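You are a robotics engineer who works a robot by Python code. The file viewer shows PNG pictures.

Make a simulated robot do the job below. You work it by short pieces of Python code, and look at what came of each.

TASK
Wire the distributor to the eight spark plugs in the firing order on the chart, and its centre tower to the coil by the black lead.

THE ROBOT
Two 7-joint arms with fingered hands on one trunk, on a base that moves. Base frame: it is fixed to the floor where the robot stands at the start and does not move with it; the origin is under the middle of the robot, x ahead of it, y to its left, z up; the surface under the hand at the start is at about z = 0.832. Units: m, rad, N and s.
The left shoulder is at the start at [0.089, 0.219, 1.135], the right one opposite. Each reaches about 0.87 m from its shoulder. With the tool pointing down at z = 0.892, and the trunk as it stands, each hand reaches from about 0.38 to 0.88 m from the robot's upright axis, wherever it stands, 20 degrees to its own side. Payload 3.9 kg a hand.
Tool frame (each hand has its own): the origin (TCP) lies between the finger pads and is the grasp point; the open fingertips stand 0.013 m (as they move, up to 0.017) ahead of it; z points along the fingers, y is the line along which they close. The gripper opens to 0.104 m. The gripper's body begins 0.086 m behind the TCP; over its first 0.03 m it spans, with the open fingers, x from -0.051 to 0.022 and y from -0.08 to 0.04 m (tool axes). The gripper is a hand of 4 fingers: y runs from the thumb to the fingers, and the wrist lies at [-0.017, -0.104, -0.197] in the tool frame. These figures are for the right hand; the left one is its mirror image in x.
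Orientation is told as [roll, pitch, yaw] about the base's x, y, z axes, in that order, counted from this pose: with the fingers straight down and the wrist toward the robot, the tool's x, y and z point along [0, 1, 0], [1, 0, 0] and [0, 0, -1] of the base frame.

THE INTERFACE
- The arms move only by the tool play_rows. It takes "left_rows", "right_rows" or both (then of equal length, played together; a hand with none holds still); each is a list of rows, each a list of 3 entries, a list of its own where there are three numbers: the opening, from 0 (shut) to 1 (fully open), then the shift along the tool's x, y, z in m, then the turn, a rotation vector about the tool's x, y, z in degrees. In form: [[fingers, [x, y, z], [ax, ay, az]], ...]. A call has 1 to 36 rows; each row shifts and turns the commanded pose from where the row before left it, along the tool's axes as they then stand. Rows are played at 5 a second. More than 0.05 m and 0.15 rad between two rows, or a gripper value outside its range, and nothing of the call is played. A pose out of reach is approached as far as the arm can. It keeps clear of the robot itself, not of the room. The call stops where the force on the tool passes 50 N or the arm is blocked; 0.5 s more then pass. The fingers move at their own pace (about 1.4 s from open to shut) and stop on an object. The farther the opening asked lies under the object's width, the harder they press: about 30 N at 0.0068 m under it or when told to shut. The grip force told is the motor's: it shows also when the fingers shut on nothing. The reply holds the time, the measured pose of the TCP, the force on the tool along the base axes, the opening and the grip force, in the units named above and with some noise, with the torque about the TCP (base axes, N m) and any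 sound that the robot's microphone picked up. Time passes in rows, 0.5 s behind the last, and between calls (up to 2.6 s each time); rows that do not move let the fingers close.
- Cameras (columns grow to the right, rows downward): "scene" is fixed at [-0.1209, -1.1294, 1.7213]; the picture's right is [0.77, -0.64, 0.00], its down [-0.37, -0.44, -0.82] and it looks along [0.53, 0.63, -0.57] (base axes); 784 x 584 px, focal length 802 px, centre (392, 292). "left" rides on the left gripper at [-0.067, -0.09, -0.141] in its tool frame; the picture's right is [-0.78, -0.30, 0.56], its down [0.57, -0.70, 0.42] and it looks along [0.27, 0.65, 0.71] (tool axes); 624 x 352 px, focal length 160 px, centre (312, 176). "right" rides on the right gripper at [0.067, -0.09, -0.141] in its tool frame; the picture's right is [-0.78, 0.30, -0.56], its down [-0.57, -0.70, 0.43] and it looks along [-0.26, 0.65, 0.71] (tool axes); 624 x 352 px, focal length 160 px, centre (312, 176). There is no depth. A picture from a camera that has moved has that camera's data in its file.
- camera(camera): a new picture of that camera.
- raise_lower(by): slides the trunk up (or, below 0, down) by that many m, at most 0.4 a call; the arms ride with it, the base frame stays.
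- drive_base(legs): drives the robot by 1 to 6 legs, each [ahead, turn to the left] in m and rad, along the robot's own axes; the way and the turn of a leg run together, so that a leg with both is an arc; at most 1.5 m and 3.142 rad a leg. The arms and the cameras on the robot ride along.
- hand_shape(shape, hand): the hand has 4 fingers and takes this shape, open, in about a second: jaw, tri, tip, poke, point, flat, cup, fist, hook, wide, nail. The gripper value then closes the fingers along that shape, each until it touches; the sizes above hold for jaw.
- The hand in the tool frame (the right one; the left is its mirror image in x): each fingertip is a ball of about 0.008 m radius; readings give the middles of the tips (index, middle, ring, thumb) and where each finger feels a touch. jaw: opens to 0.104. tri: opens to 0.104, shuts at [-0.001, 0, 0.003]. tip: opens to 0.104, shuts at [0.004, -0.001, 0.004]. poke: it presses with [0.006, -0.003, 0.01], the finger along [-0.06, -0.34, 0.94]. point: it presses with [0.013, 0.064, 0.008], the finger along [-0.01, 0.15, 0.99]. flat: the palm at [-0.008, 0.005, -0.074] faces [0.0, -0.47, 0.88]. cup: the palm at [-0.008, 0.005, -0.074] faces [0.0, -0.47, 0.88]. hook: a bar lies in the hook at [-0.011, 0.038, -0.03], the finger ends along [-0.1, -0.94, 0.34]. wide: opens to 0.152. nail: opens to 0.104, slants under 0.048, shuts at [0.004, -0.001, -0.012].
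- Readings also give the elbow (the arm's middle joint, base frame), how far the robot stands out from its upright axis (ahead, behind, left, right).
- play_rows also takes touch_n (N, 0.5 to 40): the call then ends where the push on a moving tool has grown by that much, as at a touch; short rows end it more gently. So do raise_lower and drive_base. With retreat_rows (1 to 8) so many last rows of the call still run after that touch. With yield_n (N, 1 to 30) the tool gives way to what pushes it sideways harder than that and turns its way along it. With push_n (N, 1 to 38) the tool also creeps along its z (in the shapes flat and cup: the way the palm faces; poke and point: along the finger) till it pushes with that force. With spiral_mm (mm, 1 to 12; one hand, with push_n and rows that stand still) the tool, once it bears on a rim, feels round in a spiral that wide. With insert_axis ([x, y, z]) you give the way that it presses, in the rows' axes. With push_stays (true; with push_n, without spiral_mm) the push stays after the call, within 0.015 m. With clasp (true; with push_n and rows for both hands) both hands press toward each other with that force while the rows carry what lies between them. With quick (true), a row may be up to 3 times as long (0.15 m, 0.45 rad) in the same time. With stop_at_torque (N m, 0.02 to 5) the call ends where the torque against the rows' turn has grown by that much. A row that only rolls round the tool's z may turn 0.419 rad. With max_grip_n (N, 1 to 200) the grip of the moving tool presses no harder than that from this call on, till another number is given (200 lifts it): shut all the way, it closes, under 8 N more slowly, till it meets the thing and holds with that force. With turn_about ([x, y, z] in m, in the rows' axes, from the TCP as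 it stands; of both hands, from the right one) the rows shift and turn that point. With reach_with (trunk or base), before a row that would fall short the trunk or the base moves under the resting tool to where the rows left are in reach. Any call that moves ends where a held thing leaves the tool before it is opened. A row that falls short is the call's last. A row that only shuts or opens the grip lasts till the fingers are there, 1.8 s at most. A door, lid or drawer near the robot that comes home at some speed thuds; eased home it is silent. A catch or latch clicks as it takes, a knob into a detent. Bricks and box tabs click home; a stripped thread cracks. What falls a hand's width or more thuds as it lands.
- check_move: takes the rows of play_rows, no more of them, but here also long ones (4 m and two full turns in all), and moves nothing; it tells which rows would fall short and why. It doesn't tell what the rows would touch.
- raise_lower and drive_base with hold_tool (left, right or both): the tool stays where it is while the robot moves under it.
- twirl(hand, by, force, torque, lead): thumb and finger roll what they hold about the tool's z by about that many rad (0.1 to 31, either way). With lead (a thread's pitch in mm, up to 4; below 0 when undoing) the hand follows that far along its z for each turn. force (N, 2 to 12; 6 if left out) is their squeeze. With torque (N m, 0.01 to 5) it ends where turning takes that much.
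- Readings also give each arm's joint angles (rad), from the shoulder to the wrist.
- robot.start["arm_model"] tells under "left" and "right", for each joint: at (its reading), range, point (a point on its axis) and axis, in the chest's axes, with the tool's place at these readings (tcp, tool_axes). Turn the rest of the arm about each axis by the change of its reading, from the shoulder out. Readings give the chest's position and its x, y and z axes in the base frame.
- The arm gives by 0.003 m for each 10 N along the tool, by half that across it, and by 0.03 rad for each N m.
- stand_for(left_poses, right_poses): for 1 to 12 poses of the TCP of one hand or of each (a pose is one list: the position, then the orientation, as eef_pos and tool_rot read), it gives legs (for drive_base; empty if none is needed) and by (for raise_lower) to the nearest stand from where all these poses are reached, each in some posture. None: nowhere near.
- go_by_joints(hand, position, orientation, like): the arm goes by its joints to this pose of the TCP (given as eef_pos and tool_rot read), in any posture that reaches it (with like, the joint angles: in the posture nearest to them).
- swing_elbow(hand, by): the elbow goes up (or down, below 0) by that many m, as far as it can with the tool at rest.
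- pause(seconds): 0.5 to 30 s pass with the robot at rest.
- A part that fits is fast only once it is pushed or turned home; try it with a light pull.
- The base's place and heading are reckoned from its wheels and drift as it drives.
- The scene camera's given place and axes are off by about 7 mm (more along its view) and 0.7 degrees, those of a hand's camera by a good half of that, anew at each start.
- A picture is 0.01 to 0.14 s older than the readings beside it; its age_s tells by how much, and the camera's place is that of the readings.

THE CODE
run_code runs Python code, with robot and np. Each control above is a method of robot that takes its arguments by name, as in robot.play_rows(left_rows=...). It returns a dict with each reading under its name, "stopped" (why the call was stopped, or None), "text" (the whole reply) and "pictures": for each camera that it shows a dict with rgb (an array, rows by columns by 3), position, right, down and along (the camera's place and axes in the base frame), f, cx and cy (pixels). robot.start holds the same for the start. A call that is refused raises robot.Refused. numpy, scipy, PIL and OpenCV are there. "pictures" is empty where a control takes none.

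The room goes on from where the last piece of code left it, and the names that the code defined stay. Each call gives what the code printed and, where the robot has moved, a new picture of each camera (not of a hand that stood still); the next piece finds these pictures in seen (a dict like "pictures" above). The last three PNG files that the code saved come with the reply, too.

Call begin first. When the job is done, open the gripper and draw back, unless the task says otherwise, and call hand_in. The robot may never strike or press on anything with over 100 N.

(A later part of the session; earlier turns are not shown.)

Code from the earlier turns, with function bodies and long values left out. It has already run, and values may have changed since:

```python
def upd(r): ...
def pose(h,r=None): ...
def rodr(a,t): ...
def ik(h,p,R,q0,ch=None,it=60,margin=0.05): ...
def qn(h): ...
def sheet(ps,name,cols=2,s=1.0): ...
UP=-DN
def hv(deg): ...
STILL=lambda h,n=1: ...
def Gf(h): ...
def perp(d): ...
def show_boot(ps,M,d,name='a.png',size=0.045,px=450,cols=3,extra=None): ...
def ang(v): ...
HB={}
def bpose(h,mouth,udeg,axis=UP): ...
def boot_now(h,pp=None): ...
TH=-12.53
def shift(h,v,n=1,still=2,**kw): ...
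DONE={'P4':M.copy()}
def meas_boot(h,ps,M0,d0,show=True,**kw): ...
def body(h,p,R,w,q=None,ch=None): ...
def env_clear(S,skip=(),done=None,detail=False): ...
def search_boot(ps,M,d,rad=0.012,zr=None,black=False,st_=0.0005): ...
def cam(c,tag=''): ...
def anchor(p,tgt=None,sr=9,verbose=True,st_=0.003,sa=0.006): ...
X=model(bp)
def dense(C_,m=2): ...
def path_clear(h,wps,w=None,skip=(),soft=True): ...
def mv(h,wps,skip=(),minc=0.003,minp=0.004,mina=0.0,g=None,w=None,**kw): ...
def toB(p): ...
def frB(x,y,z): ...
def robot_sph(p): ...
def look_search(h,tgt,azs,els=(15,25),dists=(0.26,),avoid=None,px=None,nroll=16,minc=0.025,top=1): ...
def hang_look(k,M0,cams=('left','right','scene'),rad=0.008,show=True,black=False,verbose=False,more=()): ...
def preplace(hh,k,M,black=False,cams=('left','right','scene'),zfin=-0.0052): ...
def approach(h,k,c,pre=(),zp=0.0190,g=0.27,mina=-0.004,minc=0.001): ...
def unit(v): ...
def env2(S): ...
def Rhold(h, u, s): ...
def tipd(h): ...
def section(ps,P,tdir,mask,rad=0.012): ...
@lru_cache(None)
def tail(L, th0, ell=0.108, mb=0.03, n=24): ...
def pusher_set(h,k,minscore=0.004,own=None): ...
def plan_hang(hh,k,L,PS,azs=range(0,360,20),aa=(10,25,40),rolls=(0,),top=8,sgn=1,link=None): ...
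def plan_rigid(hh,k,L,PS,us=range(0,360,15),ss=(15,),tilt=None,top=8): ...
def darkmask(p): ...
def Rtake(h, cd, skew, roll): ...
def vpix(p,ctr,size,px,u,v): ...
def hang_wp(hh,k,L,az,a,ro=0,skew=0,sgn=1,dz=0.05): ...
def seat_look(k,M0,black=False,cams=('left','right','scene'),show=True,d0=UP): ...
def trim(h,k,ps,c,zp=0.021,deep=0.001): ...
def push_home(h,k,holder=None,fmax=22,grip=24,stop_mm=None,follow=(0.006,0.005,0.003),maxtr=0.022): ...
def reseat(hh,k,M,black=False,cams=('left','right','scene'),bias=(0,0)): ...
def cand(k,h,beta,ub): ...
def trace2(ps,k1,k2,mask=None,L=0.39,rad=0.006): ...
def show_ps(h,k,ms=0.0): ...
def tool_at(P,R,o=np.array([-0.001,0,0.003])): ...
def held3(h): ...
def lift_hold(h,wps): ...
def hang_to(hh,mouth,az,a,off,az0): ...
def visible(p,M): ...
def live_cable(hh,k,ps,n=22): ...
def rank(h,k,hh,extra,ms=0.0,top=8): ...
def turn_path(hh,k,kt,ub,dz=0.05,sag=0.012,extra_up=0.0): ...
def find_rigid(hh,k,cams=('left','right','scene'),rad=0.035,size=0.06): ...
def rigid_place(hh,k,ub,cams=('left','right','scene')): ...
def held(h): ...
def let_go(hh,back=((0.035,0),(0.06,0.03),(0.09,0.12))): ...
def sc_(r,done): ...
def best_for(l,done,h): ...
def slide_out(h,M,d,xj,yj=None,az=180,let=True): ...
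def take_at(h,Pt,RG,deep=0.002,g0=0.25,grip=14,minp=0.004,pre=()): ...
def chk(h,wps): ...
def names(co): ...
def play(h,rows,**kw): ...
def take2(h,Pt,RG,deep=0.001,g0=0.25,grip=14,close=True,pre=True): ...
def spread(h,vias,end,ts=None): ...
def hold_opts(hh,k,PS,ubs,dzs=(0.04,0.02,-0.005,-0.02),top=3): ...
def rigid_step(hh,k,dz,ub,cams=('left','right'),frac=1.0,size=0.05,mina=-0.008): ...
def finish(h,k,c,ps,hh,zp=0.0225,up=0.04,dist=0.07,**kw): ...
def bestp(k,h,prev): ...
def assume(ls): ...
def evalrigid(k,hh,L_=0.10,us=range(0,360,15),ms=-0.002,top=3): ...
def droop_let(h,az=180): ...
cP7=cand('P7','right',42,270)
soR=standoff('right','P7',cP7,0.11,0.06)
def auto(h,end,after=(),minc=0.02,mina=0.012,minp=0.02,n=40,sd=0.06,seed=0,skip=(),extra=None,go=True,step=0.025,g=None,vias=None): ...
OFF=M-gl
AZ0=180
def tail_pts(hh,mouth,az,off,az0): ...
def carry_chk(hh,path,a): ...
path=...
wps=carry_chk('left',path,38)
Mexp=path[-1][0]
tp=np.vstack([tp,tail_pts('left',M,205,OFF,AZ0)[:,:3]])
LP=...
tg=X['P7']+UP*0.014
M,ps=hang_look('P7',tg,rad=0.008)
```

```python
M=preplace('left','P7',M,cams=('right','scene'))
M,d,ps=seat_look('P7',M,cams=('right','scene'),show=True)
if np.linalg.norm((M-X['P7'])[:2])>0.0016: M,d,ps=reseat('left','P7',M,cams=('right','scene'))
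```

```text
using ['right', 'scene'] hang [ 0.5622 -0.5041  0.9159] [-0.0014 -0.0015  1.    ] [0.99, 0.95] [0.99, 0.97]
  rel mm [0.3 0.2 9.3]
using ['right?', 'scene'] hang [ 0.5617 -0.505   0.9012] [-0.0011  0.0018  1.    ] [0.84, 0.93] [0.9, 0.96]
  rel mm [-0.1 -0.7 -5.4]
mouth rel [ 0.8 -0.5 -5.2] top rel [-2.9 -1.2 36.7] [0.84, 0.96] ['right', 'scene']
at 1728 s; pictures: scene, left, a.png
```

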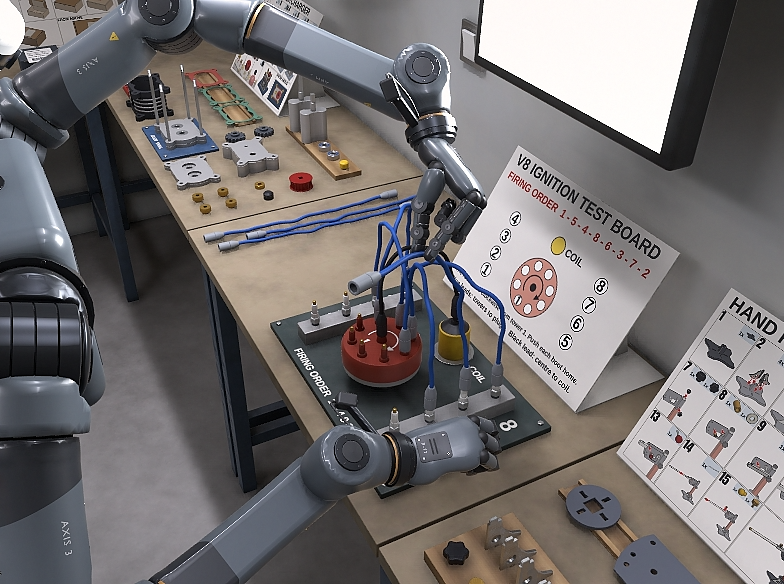

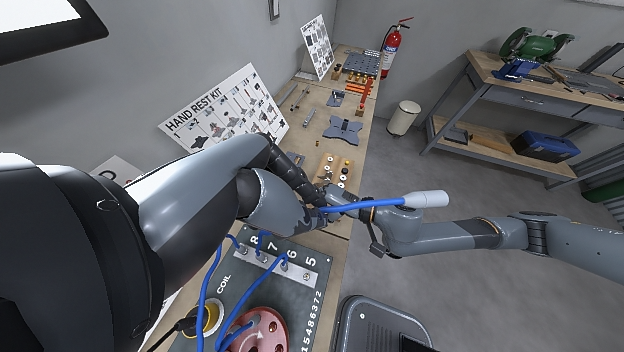

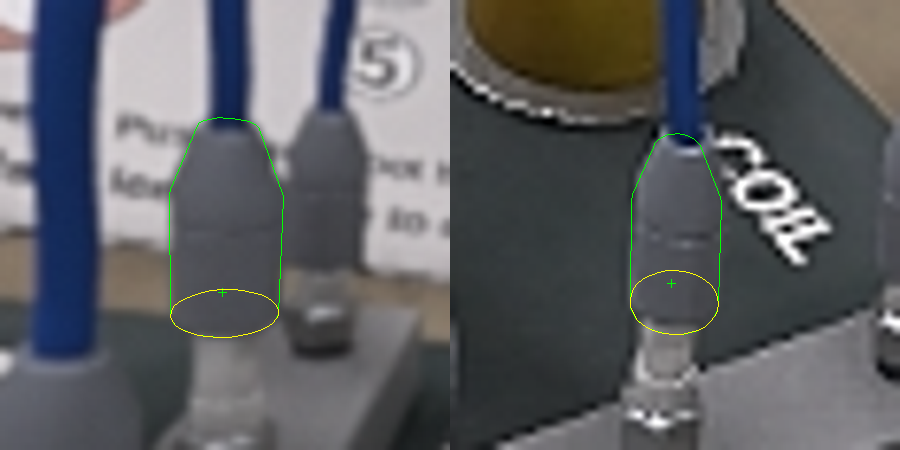

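```python
tp=tail_pts('left',X['P7']-UP*0.005,205,OFF,AZ0)[:,:3]
auto('right',soR,extra=dense(tp),sd=0.03)
ps=approach('right','P7',cP7,zp=0.0228); print(qn('right'))
```

```text
auto 0 (0.04, 'rightstuff', 0.0818, 0.4, 0.0927, 'xx')
right anchor mm [-0.5  0.1 -0.2] deg [-0.03 -0.05  0.02] n 5 rms 0.18
pinch rel [-0.1 -1.3 20.9] [-0.5 -1.2 20.7] None
[ 0.483  1.04  -0.712  1.871  0.956 -0.724  1.3  ]
at 1739 s; pictures: scene, right, a.png
```

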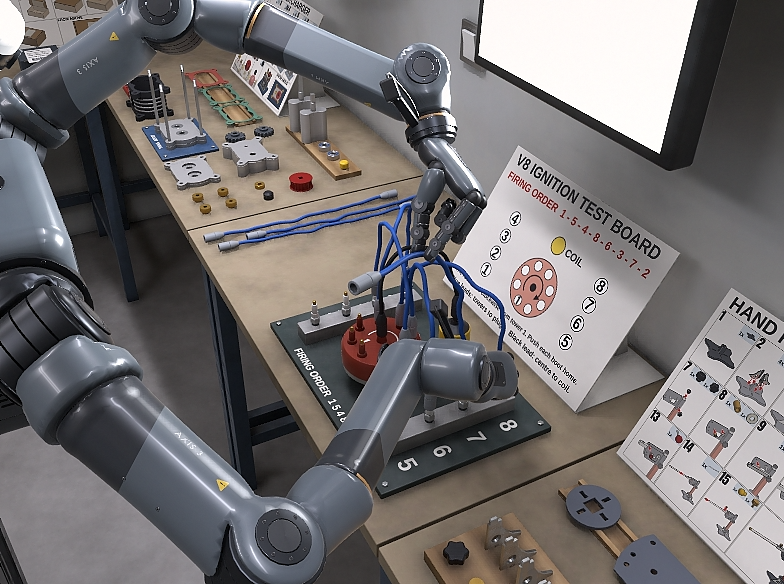

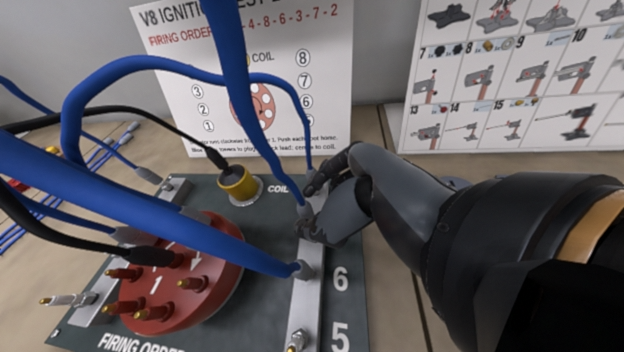

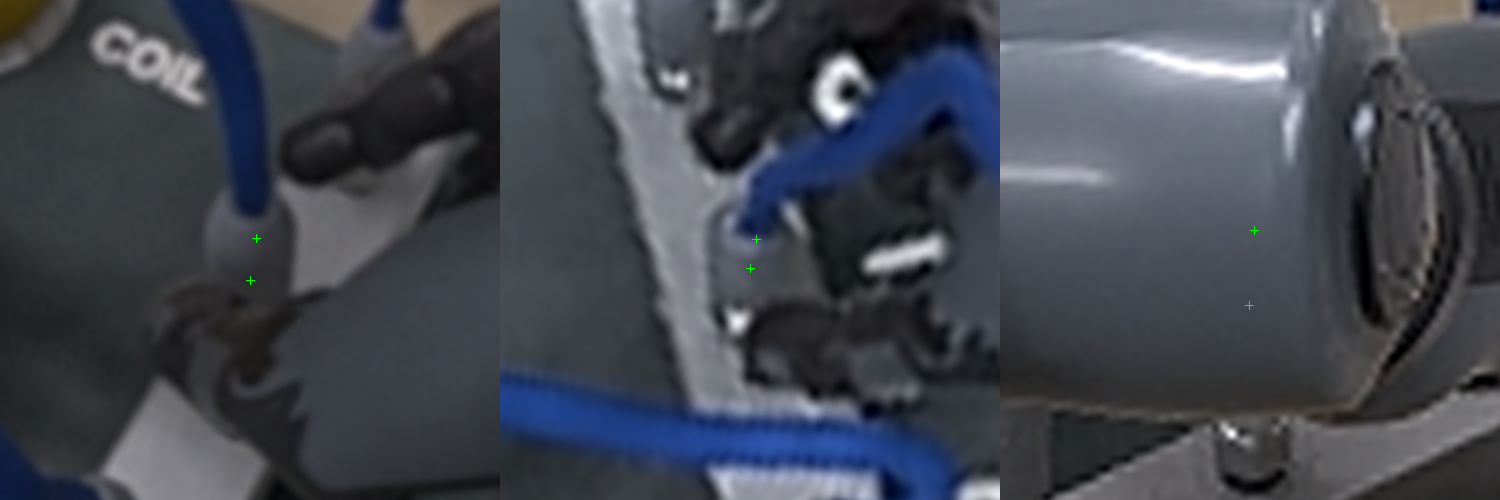

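```python
sn,ps=finish('right','P7',cP7,ps,'left',zp=0.0225,up=0.04)
```

```text
trim [0.5 2.3 1.7]
closed 0.0108 [[0.0059, 0.0057, 0.0029], None, None, [0.0001, -0.0116, 0.0022]] [-1.1, 0.27, 0.09]
3.0mm/1N(-2,0)w10.7, 4.2mm/5N(-1,-0)w10.7, 4.7mm/6N(-0,-0)w10.7, 7.8mm/4N(1,-0)w10.7, 8.1mm/5N(-1,-0)w10.5, 8.4mm/6N(-0,-1)w10.5, 9.3mm/9N(-1,-0)w10.6, 9.2mm/11N(-0,-1)w10.6, 9.7mm/12N(-0,0)w10.3, 10.0mm/13N(-0,-0)w10.3, 11.1mm/15N(-0,-1)w10.2, 13.9mm/12N(-1,-0)w9.9 snap, 14.2mm/12N(1,-1)w9.9, 16.1mm/14N(-1,0)w10.5, 16.3mm/16N(-1,-1)w10.6, 16.4mm/18N(-0,1)w10.8
F [-0.3   0.77 17.52] drift [ -0.2  -1.2 -16.4] touch [[0.006, 0.0069, 0.0043], None, None, [0.0018, -0.0104, 0.002]]
snap True unloaded [2.52 0.59 1.79]
holder tipd 0.0198
mouth rel [ -0.5   0.3 -20.2] top rel [ 0.6  1.5 21.8] [0.64, 0.75] ['left', 'right']
at 1772 s; pictures: scene, right, left, a.png
```

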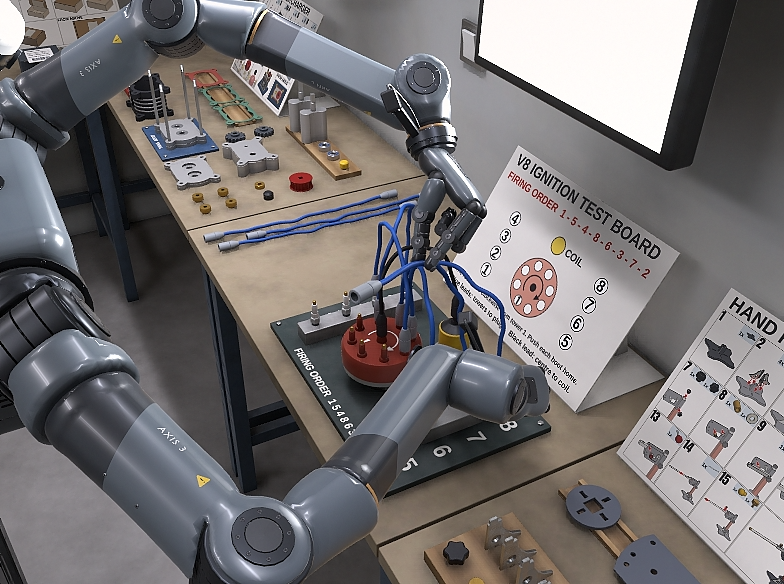

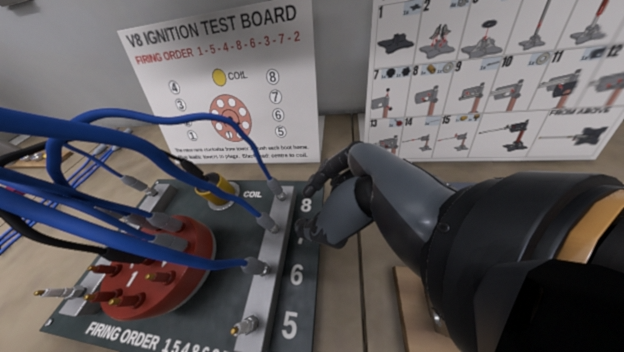

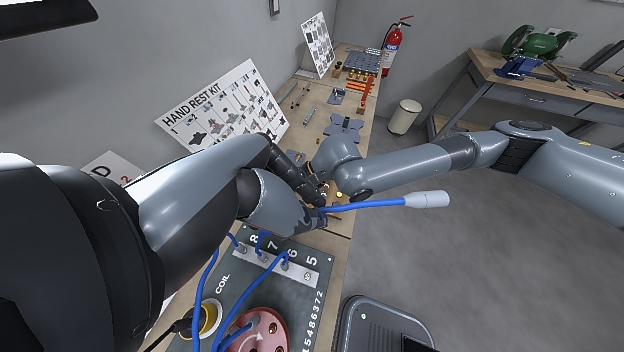

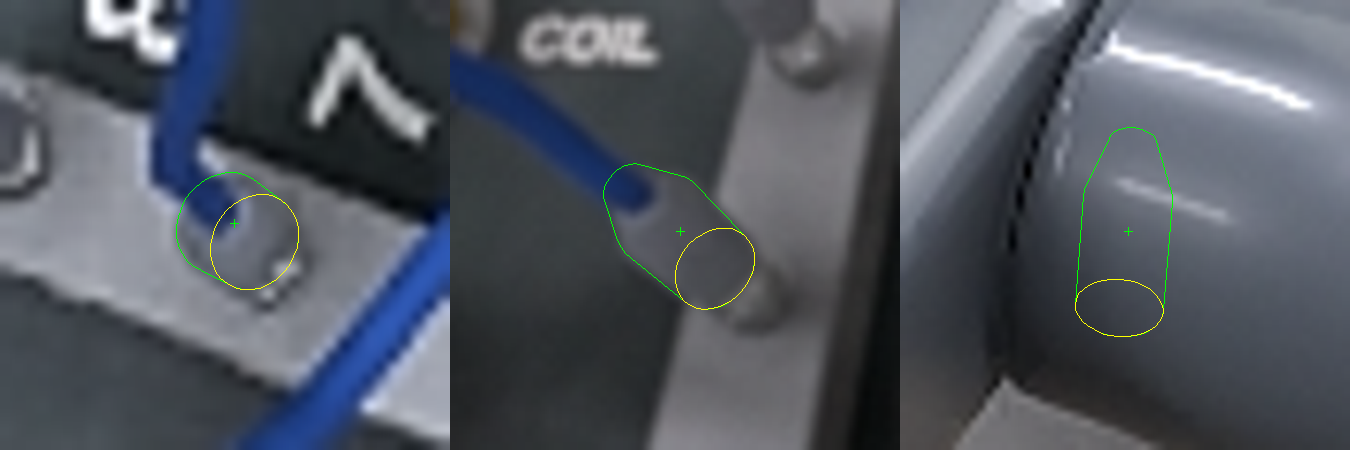

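```python
D_real=dict(DONE)
dt=unit(np.array([0.91,0.23,-0.35])); HB['left']=(Gf('left')[0]-dt*0.134,dt)
PS7b=pusher_set('right','T7',-0.001)
hold_opts('left','T7',PS7b,range(90,150,10),top=4)
for x in PS7b:
    if x[1]['ub']>=200: print(x[1]['beta'],x[1]['ub'],round(x[3]*1e3),round(x[4]*1e3),env_clear(x[2],skip=('T7',))[1],end='; ')
```

```text
90 mg 0.45 arch [(11, 'T6'), (-6, 'T6'), (-15, 'T6'), (-13, 'T6')] env 72 P3 [(42, 240, 33, 10, 3), (33, 240, 15, 10, 3), (52, 240, 45, 10, 3), (52, 190, 14, 18, 2)]
100 mg 0.69 arch [(29, 'T5'), (21, 'T6'), (11, 'T6'), (6, 'C')] env 77 P3 [(42, 240, 27, 10, 3), (33, 240, 7, 10, 3), (52, 240, 43, 10, 3), (33, 250, 15, 2, 1)]
110 mg 0.92 arch [(30, 'T5'), (23, 'T5'), (22, 'T6'), (12, 'C')] env 76 C [(42, 240, 20, 10, 3), (52, 240, 41, 10, 3), (33, 250, 7, 2, 1), (42, 250, 27, -1, 1)]
120 mg 0.91 arch [(32, 'T5'), (25, 'T5'), (24, 'T5'), (20, 'C')] env 77 C [(42, 240, 11, 10, 3), (52, 240, 38, 10, 3), (42, 250, 20, -1, 1), (52, 250, 41, -1, 1)]
130 mg 0.78 arch [(34, 'T5'), (27, 'T5'), (25, 'T5'), (27, 'T5')] env 77 C [(52, 240, 27, 10, 3), (42, 250, 11, -1, 1), (42, 240, 0, 10, 3), (52, 250, 38, -1, 1)]
140 mg 0.68 arch [(35, 'T5'), (29, 'T5'), (27, 'T5'), (28, 'T5')] env 77 C [(52, 240, 14, 10, 3), (42, 250, 0, -1, 1), (52, 250, 27, -1, 1), (42, 240, -12, 10, 3)]
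25 200 20 6 T8; 25 210 22 3 T8; 25 240 10 3 T8; 25 250 3 1 T6; 33 200 21 5 T8; 33 210 22 3 T8; 33 240 10 3 T8; 33 250 2 1 T6; 42 200 21 3 T8; 42 210 22 2 T8; 42 240 10 3 T8; 42 250 -1 1 T6; 52 240 10 3 T8; 52 250 -1 1 T6;
at 1772 s; pictures: none, as the robot has not moved
```

```python
UB=112
sweepp=dense(np.array([frB(0.44,-0.47,1.2),frB(0.47,-0.36,1.1),frB(0.52,-0.30,1.02),frB(0.575,-0.267,0.96)]),8)
mv('right',[soR],step=0.02,touch_n=5)
LP=look_search('right',X['T7']+UP*0.015,range(190,250,10),els=(5,12,20),dists=(0.26,0.32),avoid=np.vstack([sweepp,tp]),minc=0.025)
print(toB(LP[0]),LP[1][:,2].round(2)); wr=auto('right',LP,extra=dense(tp),sd=0.04,go=False)
```

```text
[(240, 20, np.float64(0.0), 0.47), (240, 20, np.float64(0.0), 0.39), (220, 12, np.float64(0.0), 0.43), (210, 5, np.float64(0.0), 0.39), (230, 20, np.float64(0.0), 0.36)]
[ 0.5824 -0.4286  0.9145] [ 0.36  0.64 -0.67]
auto 0 (0.0315, 'P6', 0.0807, 0.47, 0.0372, 'T5')
at 1775 s; pictures: scene, right
```

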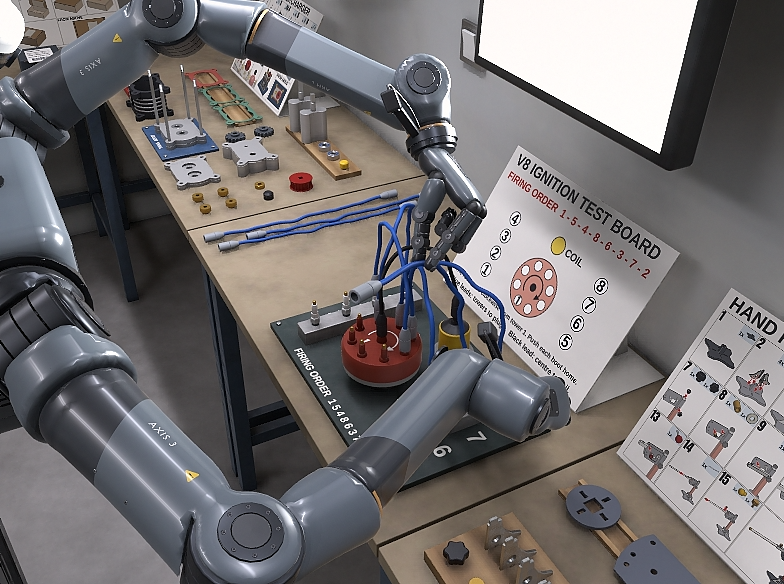

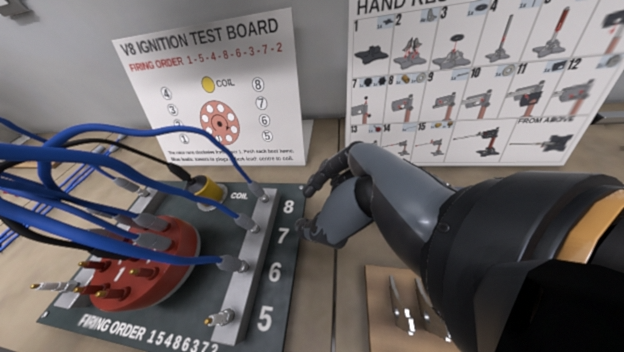

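```python
mv('right',wr,step=0.02,touch_n=5)
wps=turn_path('left','T7','P7',UB,dz=0.04,sag=0.015,extra_up=0.01)
```

```text
0.0 [ 0.556 -0.413  1.17 ] span 0.265 mouth [ 0.44  -0.466  1.211] other 0.132 arch 0.109 env 0.234
0.25 [ 0.56  -0.376  1.161] span 0.252 mouth [ 0.427 -0.392  1.148] other 0.11 arch 0.083 env 0.22
0.5 [ 0.564 -0.339  1.149] span 0.242 mouth [ 0.452 -0.329  1.077] other 0.125 arch 0.058 env 0.178
0.75 [ 0.57  -0.303  1.131] span 0.232 mouth [ 0.506 -0.287  1.014] other 0.163 arch 0.039 env 0.086
1.0 [ 0.575 -0.267  1.111] span 0.226 mouth [ 0.575 -0.267  0.977] other 0.15 arch 0.025 env 0.025
(0.1363, 'C', 0.1513, 0.29, 0.0298, 'T5') every row is in reach
at 1780 s; pictures: scene, right
```

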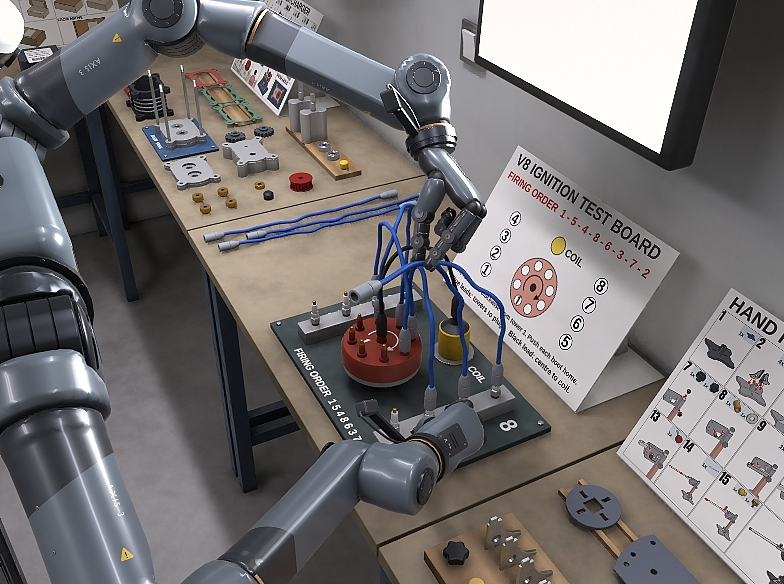

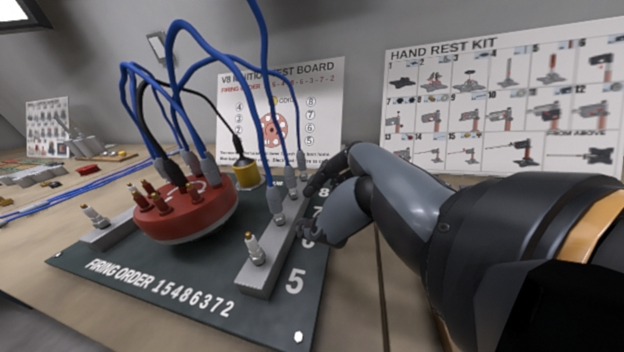

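```python
wps[-1]=bpose('left',X['T7']+UP*0.04+hv(190+TH)*0.012,UB+TH)
r=mv('left',wps,step=0.008,astep=0.05,touch_n=3.5); held('left'); print(tipd('left'),r['left_mean force'],qn('left'))
M,d,ps=find_rigid('left','T7')
```

```text
0.0204 [0.11, -0.21, -0.47] [ 1.08   0.979 -1.225  1.616 -0.225  0.96   0.272]
[0.84, 0.73, 0.51] ['left', 'right', 'scene']
mouth [ 0.4767 -0.3279  0.9949] axis [ 0.1084 -0.3535  0.9291] in tool [-0.1297 -0.0268 -0.0108] [0.9816 0.19   0.0166]
rel mm [-26.3  55.   58.4] tilt 21.7
at 1792 s; pictures: scene, left, a.png
```

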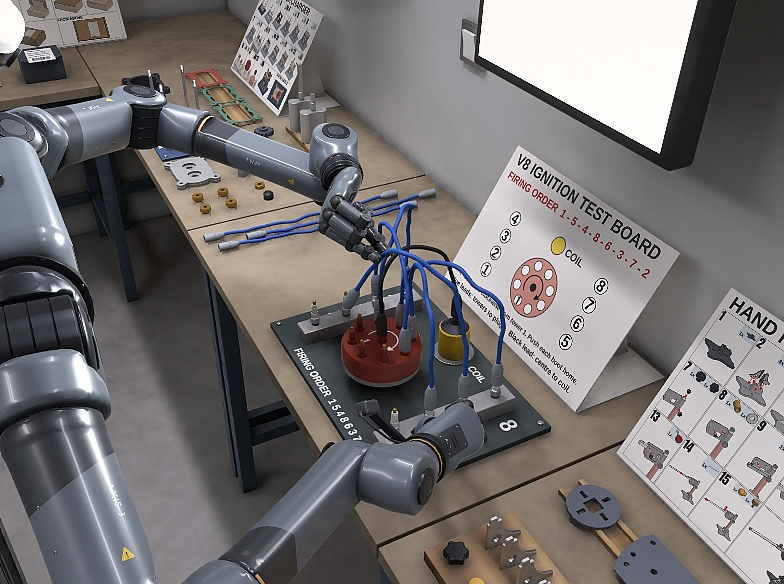

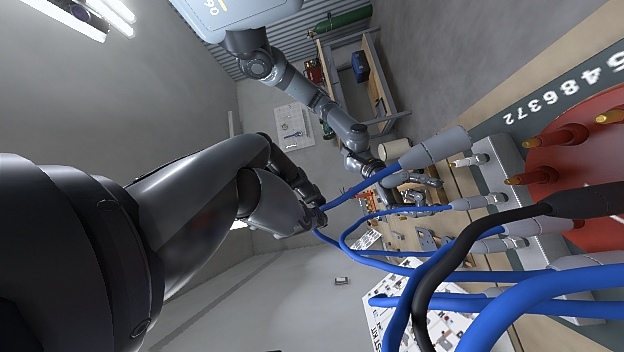

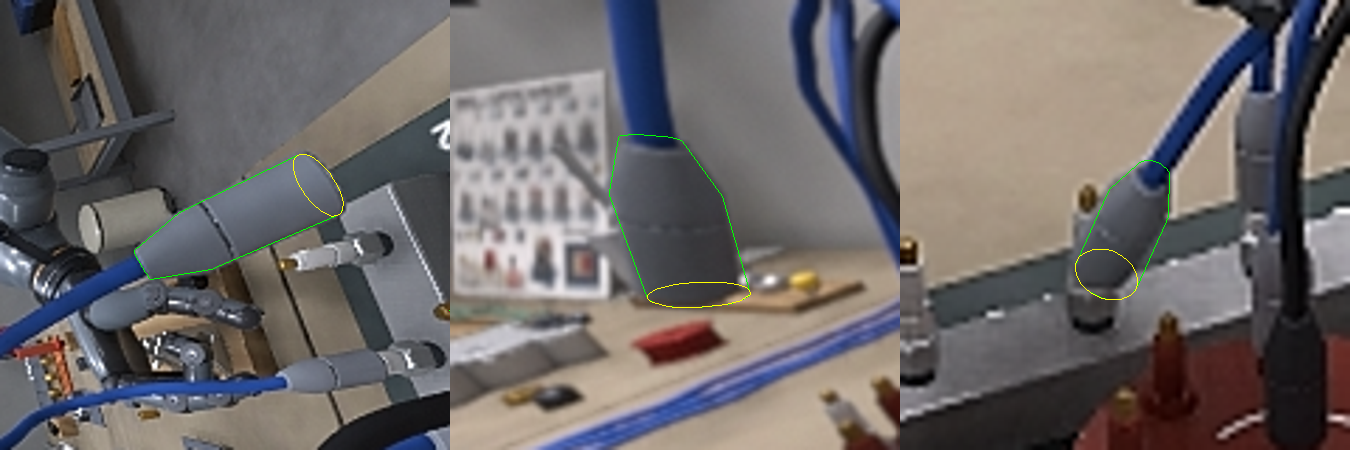

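```python
def refit(hh,ps,M,d,span=0.2,rad=0.005):
    best=None; a,b=perp(d); Cc=M+d*0.02
    for x in np.arange(-span,span+1e-6,0.05):
        for y in np.arange(-span,span+1e-6,0.05):
            dd=unit(d+a*x+b*y); Mx,s1,_=search_boot(ps,Cc-dd*0.02,dd,rad,None,False,0.001)
            if best is None or sum(s1)>best[0]: best=(sum(s1),Mx,dd,s1)
    print(best[3]); return meas_boot(hh,ps,best[1],best[2],show=False,rgs=(2,1.5,1.5))
M,d=refit('left',ps,M,d); show_boot(ps,M,d,extra=[X['T7']],size=0.06); print(np.degrees(np.arccos(d[2])))
hold_opts('left','T7',PS7b,range(100,160,10),top=3)
```

```text
[1.13, 1.03, 0.99]
mouth [ 0.478  -0.3247  0.9965] axis [ 0.0811 -0.4466  0.8911] in tool [-0.1288 -0.0284 -0.0141] [0.9667 0.2302 0.1116]
26.99151885029737
100 mg 0.51 arch [(-4, 'T6'), (-12, 'T6'), (-20, 'T6'), (-22, 'T6')] env 13 P3 [(42, 240, 24, 10, 3), (33, 240, 13, 10, 3), (52, 240, 36, 10, 3)]
110 mg 0.75 arch [(23, 'T6'), (17, 'T6'), (2, 'C'), (-5, 'C')] env 25 P2 [(42, 240, 20, 10, 3), (33, 240, 8, 10, 3), (52, 240, 32, 10, 3)]
120 mg 0.99 arch [(27, 'T5'), (21, 'T5'), (11, 'C'), (3, 'C')] env 26 P1 [(42, 240, 15, 10, 3), (52, 240, 28, 10, 3), (33, 240, 3, 10, 3)]
130 mg 0.87 arch [(29, 'T5'), (23, 'T5'), (19, 'C'), (11, 'C')] env 26 P1 [(42, 240, 9, 10, 3), (52, 240, 22, 10, 3), (33, 250, 3, 2, 1)]
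140 mg 0.74 arch [(31, 'T5'), (25, 'T5'), (24, 'T5'), (19, 'C')] env 35 P1 [(52, 240, 17, 10, 3), (42, 240, 3, 10, 3), (42, 250, 9, -1, 1)]
150 mg 0.67 arch [(31, 'T5'), (28, 'T5'), (26, 'T5'), (26, 'C')] env 56 P1 [(52, 240, 11, 10, 3), (42, 250, 3, -1, 1), (52, 250, 17, -1, 1)]
at 1792 s; pictures: a.png
```

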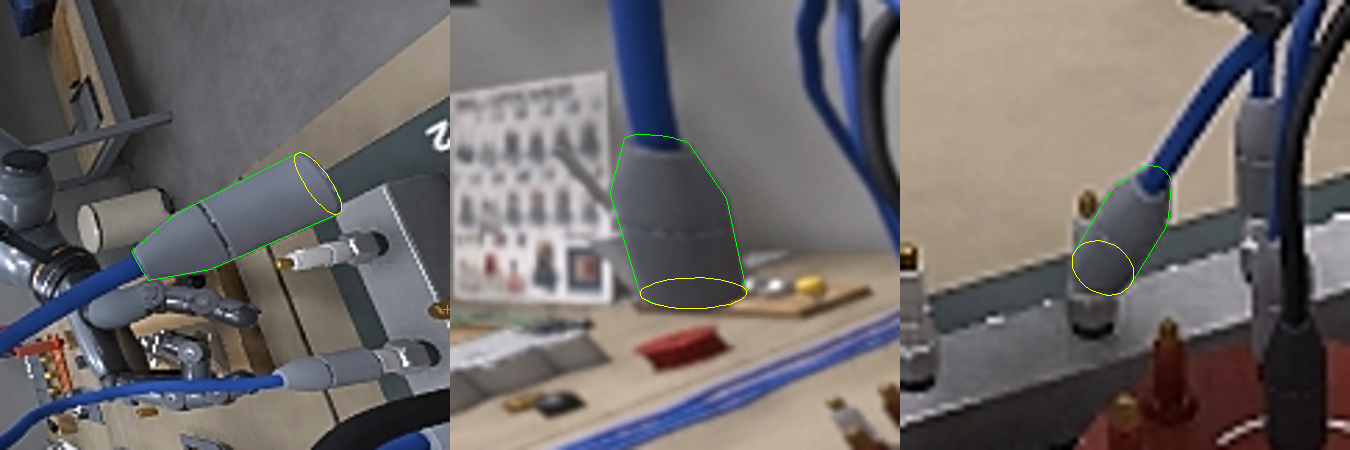

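```python
UB=128
play('left',STILL('left',3),max_grip_n=20); print(tipd('left'))
def rstep(hh,k,dz,ub,frac,off=(0,0,0),cams=('left','right','scene'),mina=-0.008):
    M_,d_=boot_now(hh); ax=unit(d_+(UP-d_)*frac)
    mv(hh,[bpose(hh,X[k]+UP*dz+np.array(off),ub+TH,ax)],step=0.006,astep=0.04,touch_n=3.5,exact=True,mina=mina); held(hh)
    M,d,ps=find_rigid(hh,k,cams=cams); use=[p for p in ps if p['cam'] in cams and visible(p,M)]
    M,d=refit(hh,use,M,d,0.1,0.003); show_boot(ps,M,d,extra=[X[k]],size=0.05); print('rel',((M-X[k])*1e3).round(1),'tilt',np.degrees(np.arccos(d[2])).round(1),'tipd',tipd(hh)); return M,d,ps
M,d,ps=rstep('left','T7',0.028,UB,0.55,off=hv(150+TH)*0.012)
```

```text
0.02
[1.1, 1.0, 1.02] ['left', 'right', 'scene']
mouth [ 0.4942 -0.3681  0.9662] axis [ 0.0399 -0.2753  0.9605] in tool [-0.1274 -0.0323 -0.021 ] [0.9507 0.2573 0.1729]
rel mm [-8.7 14.8 29.6] tilt 16.2
[1.17, 1.03, 1.02]
mouth [ 0.4941 -0.3683  0.9662] axis [ 0.0468 -0.2632  0.9636] in tool [-0.1274 -0.0322 -0.0209] [0.9551 0.2464 0.1647]
rel [-8.8 14.6 29.6] tilt 15.5 tipd 0.02
at 1797 s; pictures: scene, left, a.png
```

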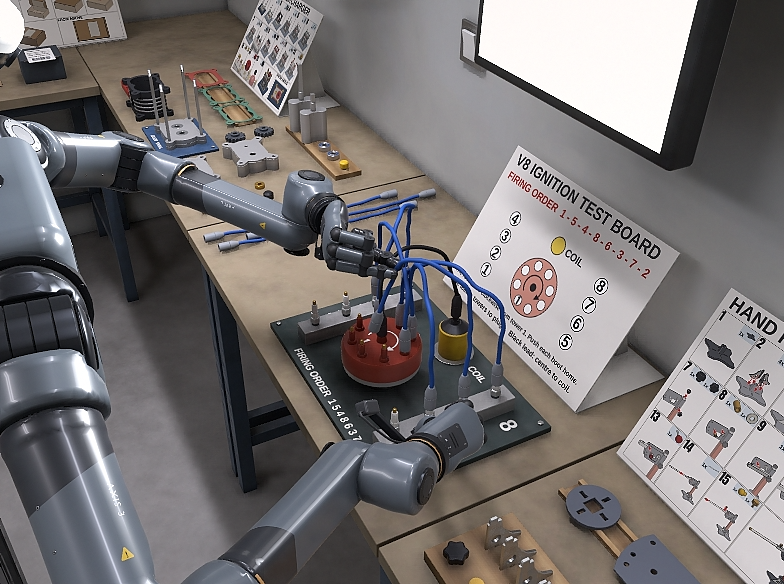

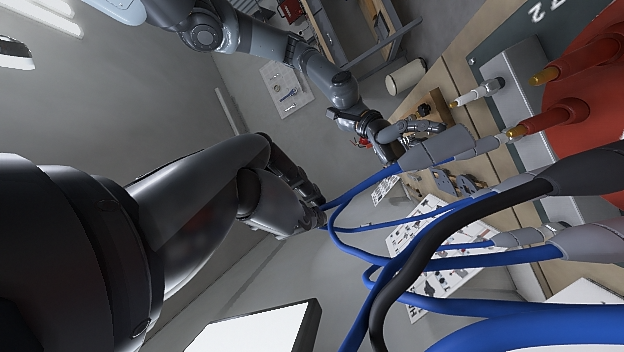

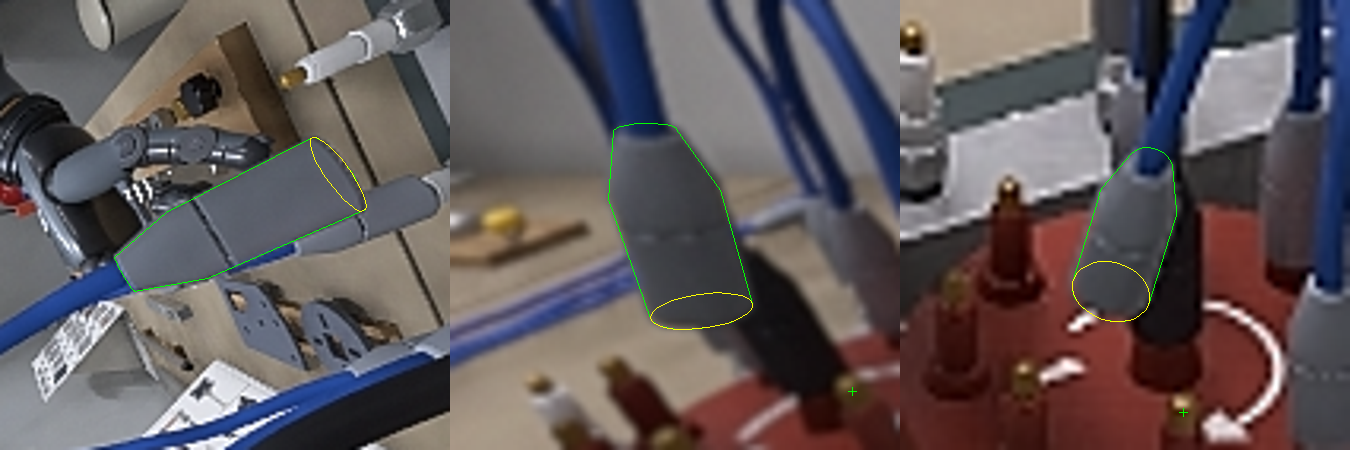

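```python
HB0=HB['left']
hold_opts('left','T7',PS7b,range(120,170,10),top=2)
Rx=rodr(np.array([0,1.,0]),np.radians(-4)); o_=Gf('left')[0]; HB['left']=(o_+Rx@(HB0[0]-o_),Rx@HB0[1]); print(HB['left'])
hold_opts('left','T7',PS7b,range(120,170,10),top=2); HB['left']=HB0
p_,R_=bpose('left',X['T7']-UP*0.02,135+TH); S=body('left',p_,R_,0.003,ik('left',p_,R_,qn('left'))[0]); i=np.argsort(S[:,2]-S[:,3])[:6]; print(np.c_[toB(S[i,:3]),S[i,3]].round(3))
```

```text
120 mg 0.95 arch [(27, 'T5'), (22, 'T5'), (11, 'C'), (2, 'C')] env 15 P1 [(42, 240, 14, 10, 3), (52, 240, 26, 10, 3)]
130 mg 0.9 arch [(29, 'T5'), (24, 'T5'), (19, 'C'), (11, 'C')] env 23 P1 [(42, 240, 7, 10, 3), (52, 240, 21, 10, 3)]
140 mg 0.78 arch [(31, 'T5'), (26, 'T5'), (25, 'T5'), (19, 'C')] env 35 P1 [(52, 240, 15, 10, 3), (42, 240, 1, 10, 3)]
150 mg 0.69 arch [(31, 'T5'), (28, 'T5'), (26, 'T5'), (26, 'C')] env 49 cap [(52, 240, 9, 10, 3), (42, 250, 1, -1, 1)]
160 mg 0.64 arch [(30, 'T5'), (28, 'T5'), (28, 'T5'), (31, 'T5')] env 57 cap [(52, 240, 1, 10, 3), (52, 250, 9, -1, 1)]
(array([-0.1254, -0.0322, -0.0294]), array([0.9413, 0.2464, 0.2309]))
120 mg 0.9 arch [(27, 'T5'), (22, 'T5'), (9, 'C'), (0, 'C')] env 2 P1 [(42, 240, 12, 10, 3), (52, 240, 24, 10, 3)]
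130 mg 0.93 arch [(29, 'T5'), (24, 'T5'), (16, 'C'), (9, 'C')] env 13 P1 [(42, 240, 6, 10, 3), (52, 240, 19, 10, 3)]
140 mg 0.81 arch [(31, 'T5'), (26, 'T5'), (24, 'C'), (17, 'C')] env 32 cap [(52, 240, 13, 10, 3), (42, 250, 6, -1, 1)]
150 mg 0.72 arch [(31, 'T5'), (28, 'T5'), (27, 'T5'), (24, 'C')] env 39 cap [(52, 240, 6, 10, 3), (42, 250, 0, -1, 1)]
160 mg 0.66 arch [(30, 'T5'), (28, 'T5'), (28, 'T5'), (31, 'C')] env 47 cap [(52, 250, 6, -1, 1), (52, 240, -2, 10, 3)]
[[ 0.533 -0.118  0.934  0.02 ]
 [ 0.529 -0.115  0.94   0.019]
 [ 0.485 -0.073  0.963  0.037]
 [ 0.485 -0.073  0.963  0.037]
 [ 0.526 -0.112  0.946  0.018]
 [ 0.471 -0.057  0.966  0.038]]
at 1797 s; pictures: none, as the robot has not moved
```

```python
UB=133
M,d,ps=rstep('left','T7',0.022,UB,1.0)
```

```text
[0.99, 1.09, 0.97] ['left', 'right', 'scene']
mouth [ 0.4937 -0.3594  0.9624] axis [ 0.0475 -0.2094  0.9767] in tool [-0.1184 -0.0335 -0.0449] [0.8817 0.2945 0.3687]
rel mm [-9.3 23.5 25.9] tilt 12.4
[1.07, 1.03, 1.01]
mouth [ 0.4936 -0.3591  0.9625] axis [ 0.0487 -0.2229  0.9736] in tool [-0.1182 -0.0336 -0.0451] [0.8753 0.2988 0.3802]
rel [-9.3 23.8 26. ] tilt 13.2 tipd 0.02
at 1801 s; pictures: scene, left, a.png
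```

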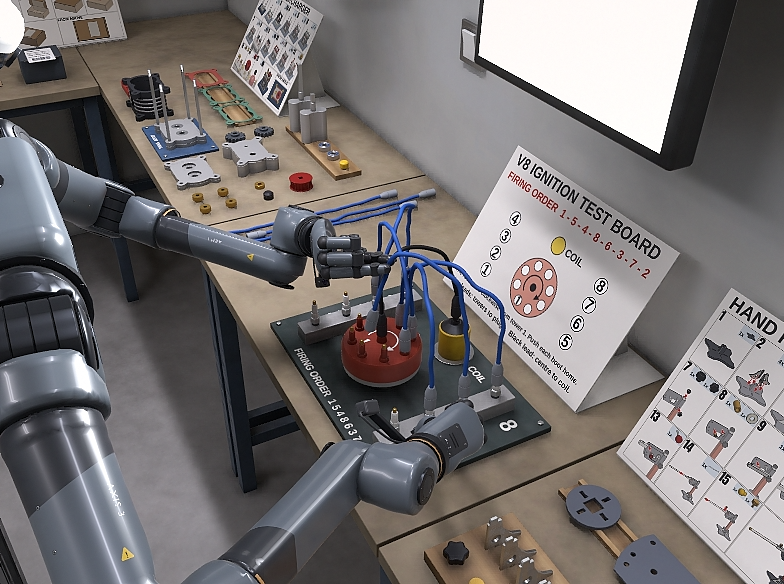

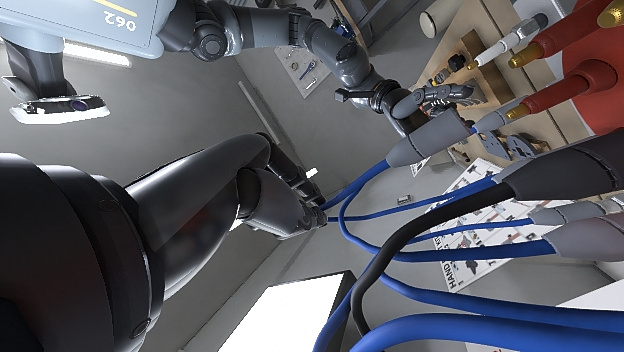

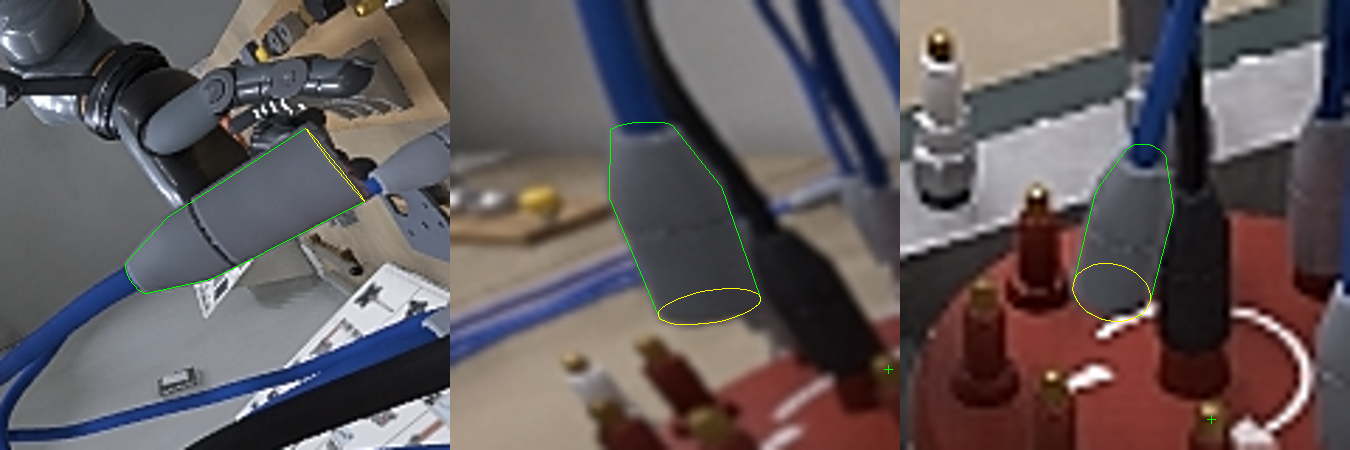

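```python
def look_rigid(hh,k,M0,d0,cams=('left','right','scene'),span=0.1,rad=0.005,size=0.04):
    ps=[anchor(cam(n),X[k],verbose=False) for n in ('left','right','scene')]; use=[p for p in ps if p['cam'] in cams and visible(p,M0)]
    M,d=refit(hh,use,M0,d0,span,rad); show_boot(ps,M,d,extra=[X[k]],size=size)
    print('rel',((M-X[k])*1e3).round(1),'tilt',np.degrees(np.arccos(d[2])).round(1),'toward',round(ang(d)-TH),'tipd',tipd(hh)); return M,d,ps
def mvshift(hh,dv,step=0.004,mina=-0.012,touch_n=3):
    p_,R_=pose(hh); return mv(hh,[(p_+dv,R_)],step=step,mina=mina,touch_n=touch_n,minp=0.002)
tg=X['T7']+d*0.014; mvshift('left',tg-M); play('left',STILL('left',3))
M,d,ps=look_rigid('left','T7',tg,d,rad=0.008)
```

```text
[1.04, 1.13, 1.08]
mouth [ 0.5035 -0.386   0.9488] axis [ 0.0444 -0.2355  0.9709] in tool [-0.1208 -0.0343 -0.0443] [0.8687 0.3075 0.3883]
rel [ 0.6 -3.1 12.3] tilt 13.9 toward -67 tipd 0.02
at 1804 s; pictures: scene, left, a.png
```

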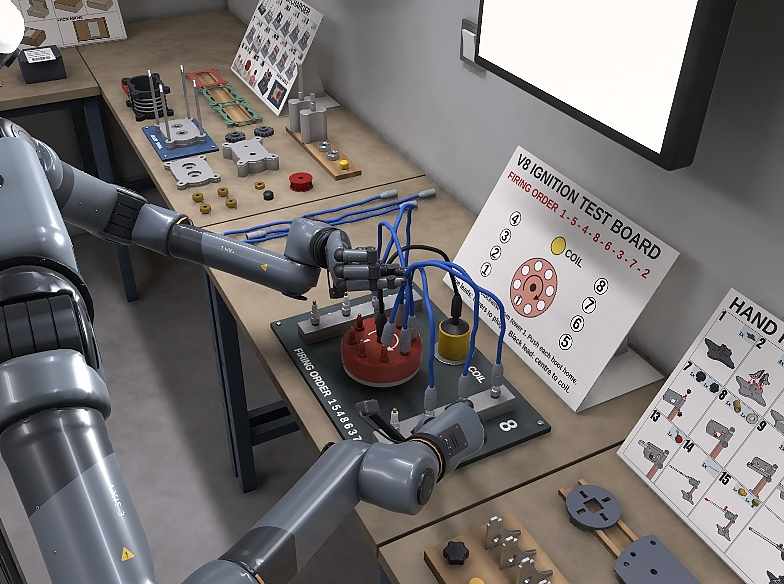

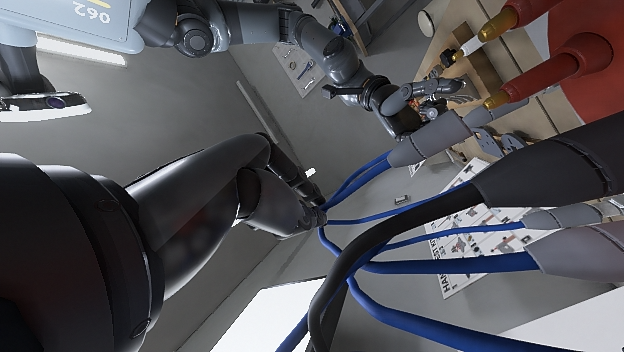

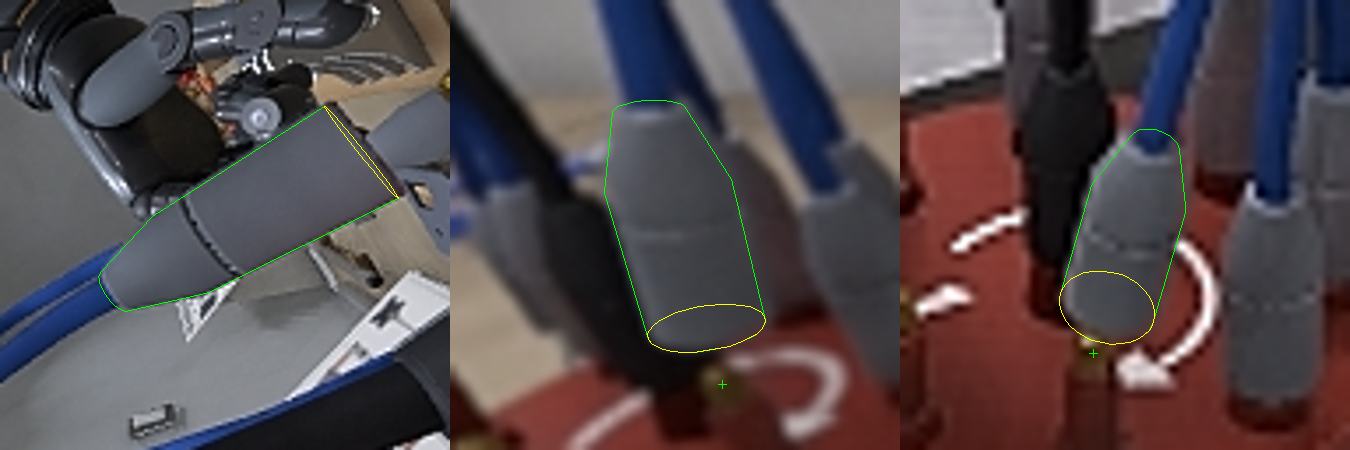

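```python
tg=X['T7']+np.array([0.0002,-0.0008,0.005]); shift('left',tg-M,4,4)
M,d,ps=look_rigid('left','T7',tg,d,rad=0.003); ims=show_boot(ps,M,d,None,extra=[X['T7']],size=0.04)
tg=X['T7']+np.array([0,0.0003,-0.0055]); r=shift('left',tg-M,7,4,touch_n=2.5); print(r['stopped'],r['left_mean force'])
M,d,ps=look_rigid('left','T7',tg,d,rad=0.003); sheet(ims+show_boot(ps,M,d,None,extra=[X['T7']],size=0.04),'a.png',3)
```

```text
[0.99, 1.13, 1.14]
mouth [ 0.5029 -0.3852  0.9422] axis [ 0.0497 -0.2206  0.9741] in tool [-0.1193 -0.034  -0.0436] [0.8765 0.297  0.3788]
rel [-0.  -2.3  5.7] tilt 13.1 toward -65 tipd 0.02
None [-0.21, 0.5, 0.12]
[0.94, 1.14, 1.13]
mouth [ 0.5031 -0.3824  0.9309] axis [ 0.0542 -0.1983  0.9786] in tool [-0.1187 -0.0335 -0.0435] [0.8874 0.2842 0.3629]
rel [ 0.1  0.5 -5.7] tilt 11.9 toward -62 tipd 0.02
at 1808 s; pictures: scene, left, a.png
```

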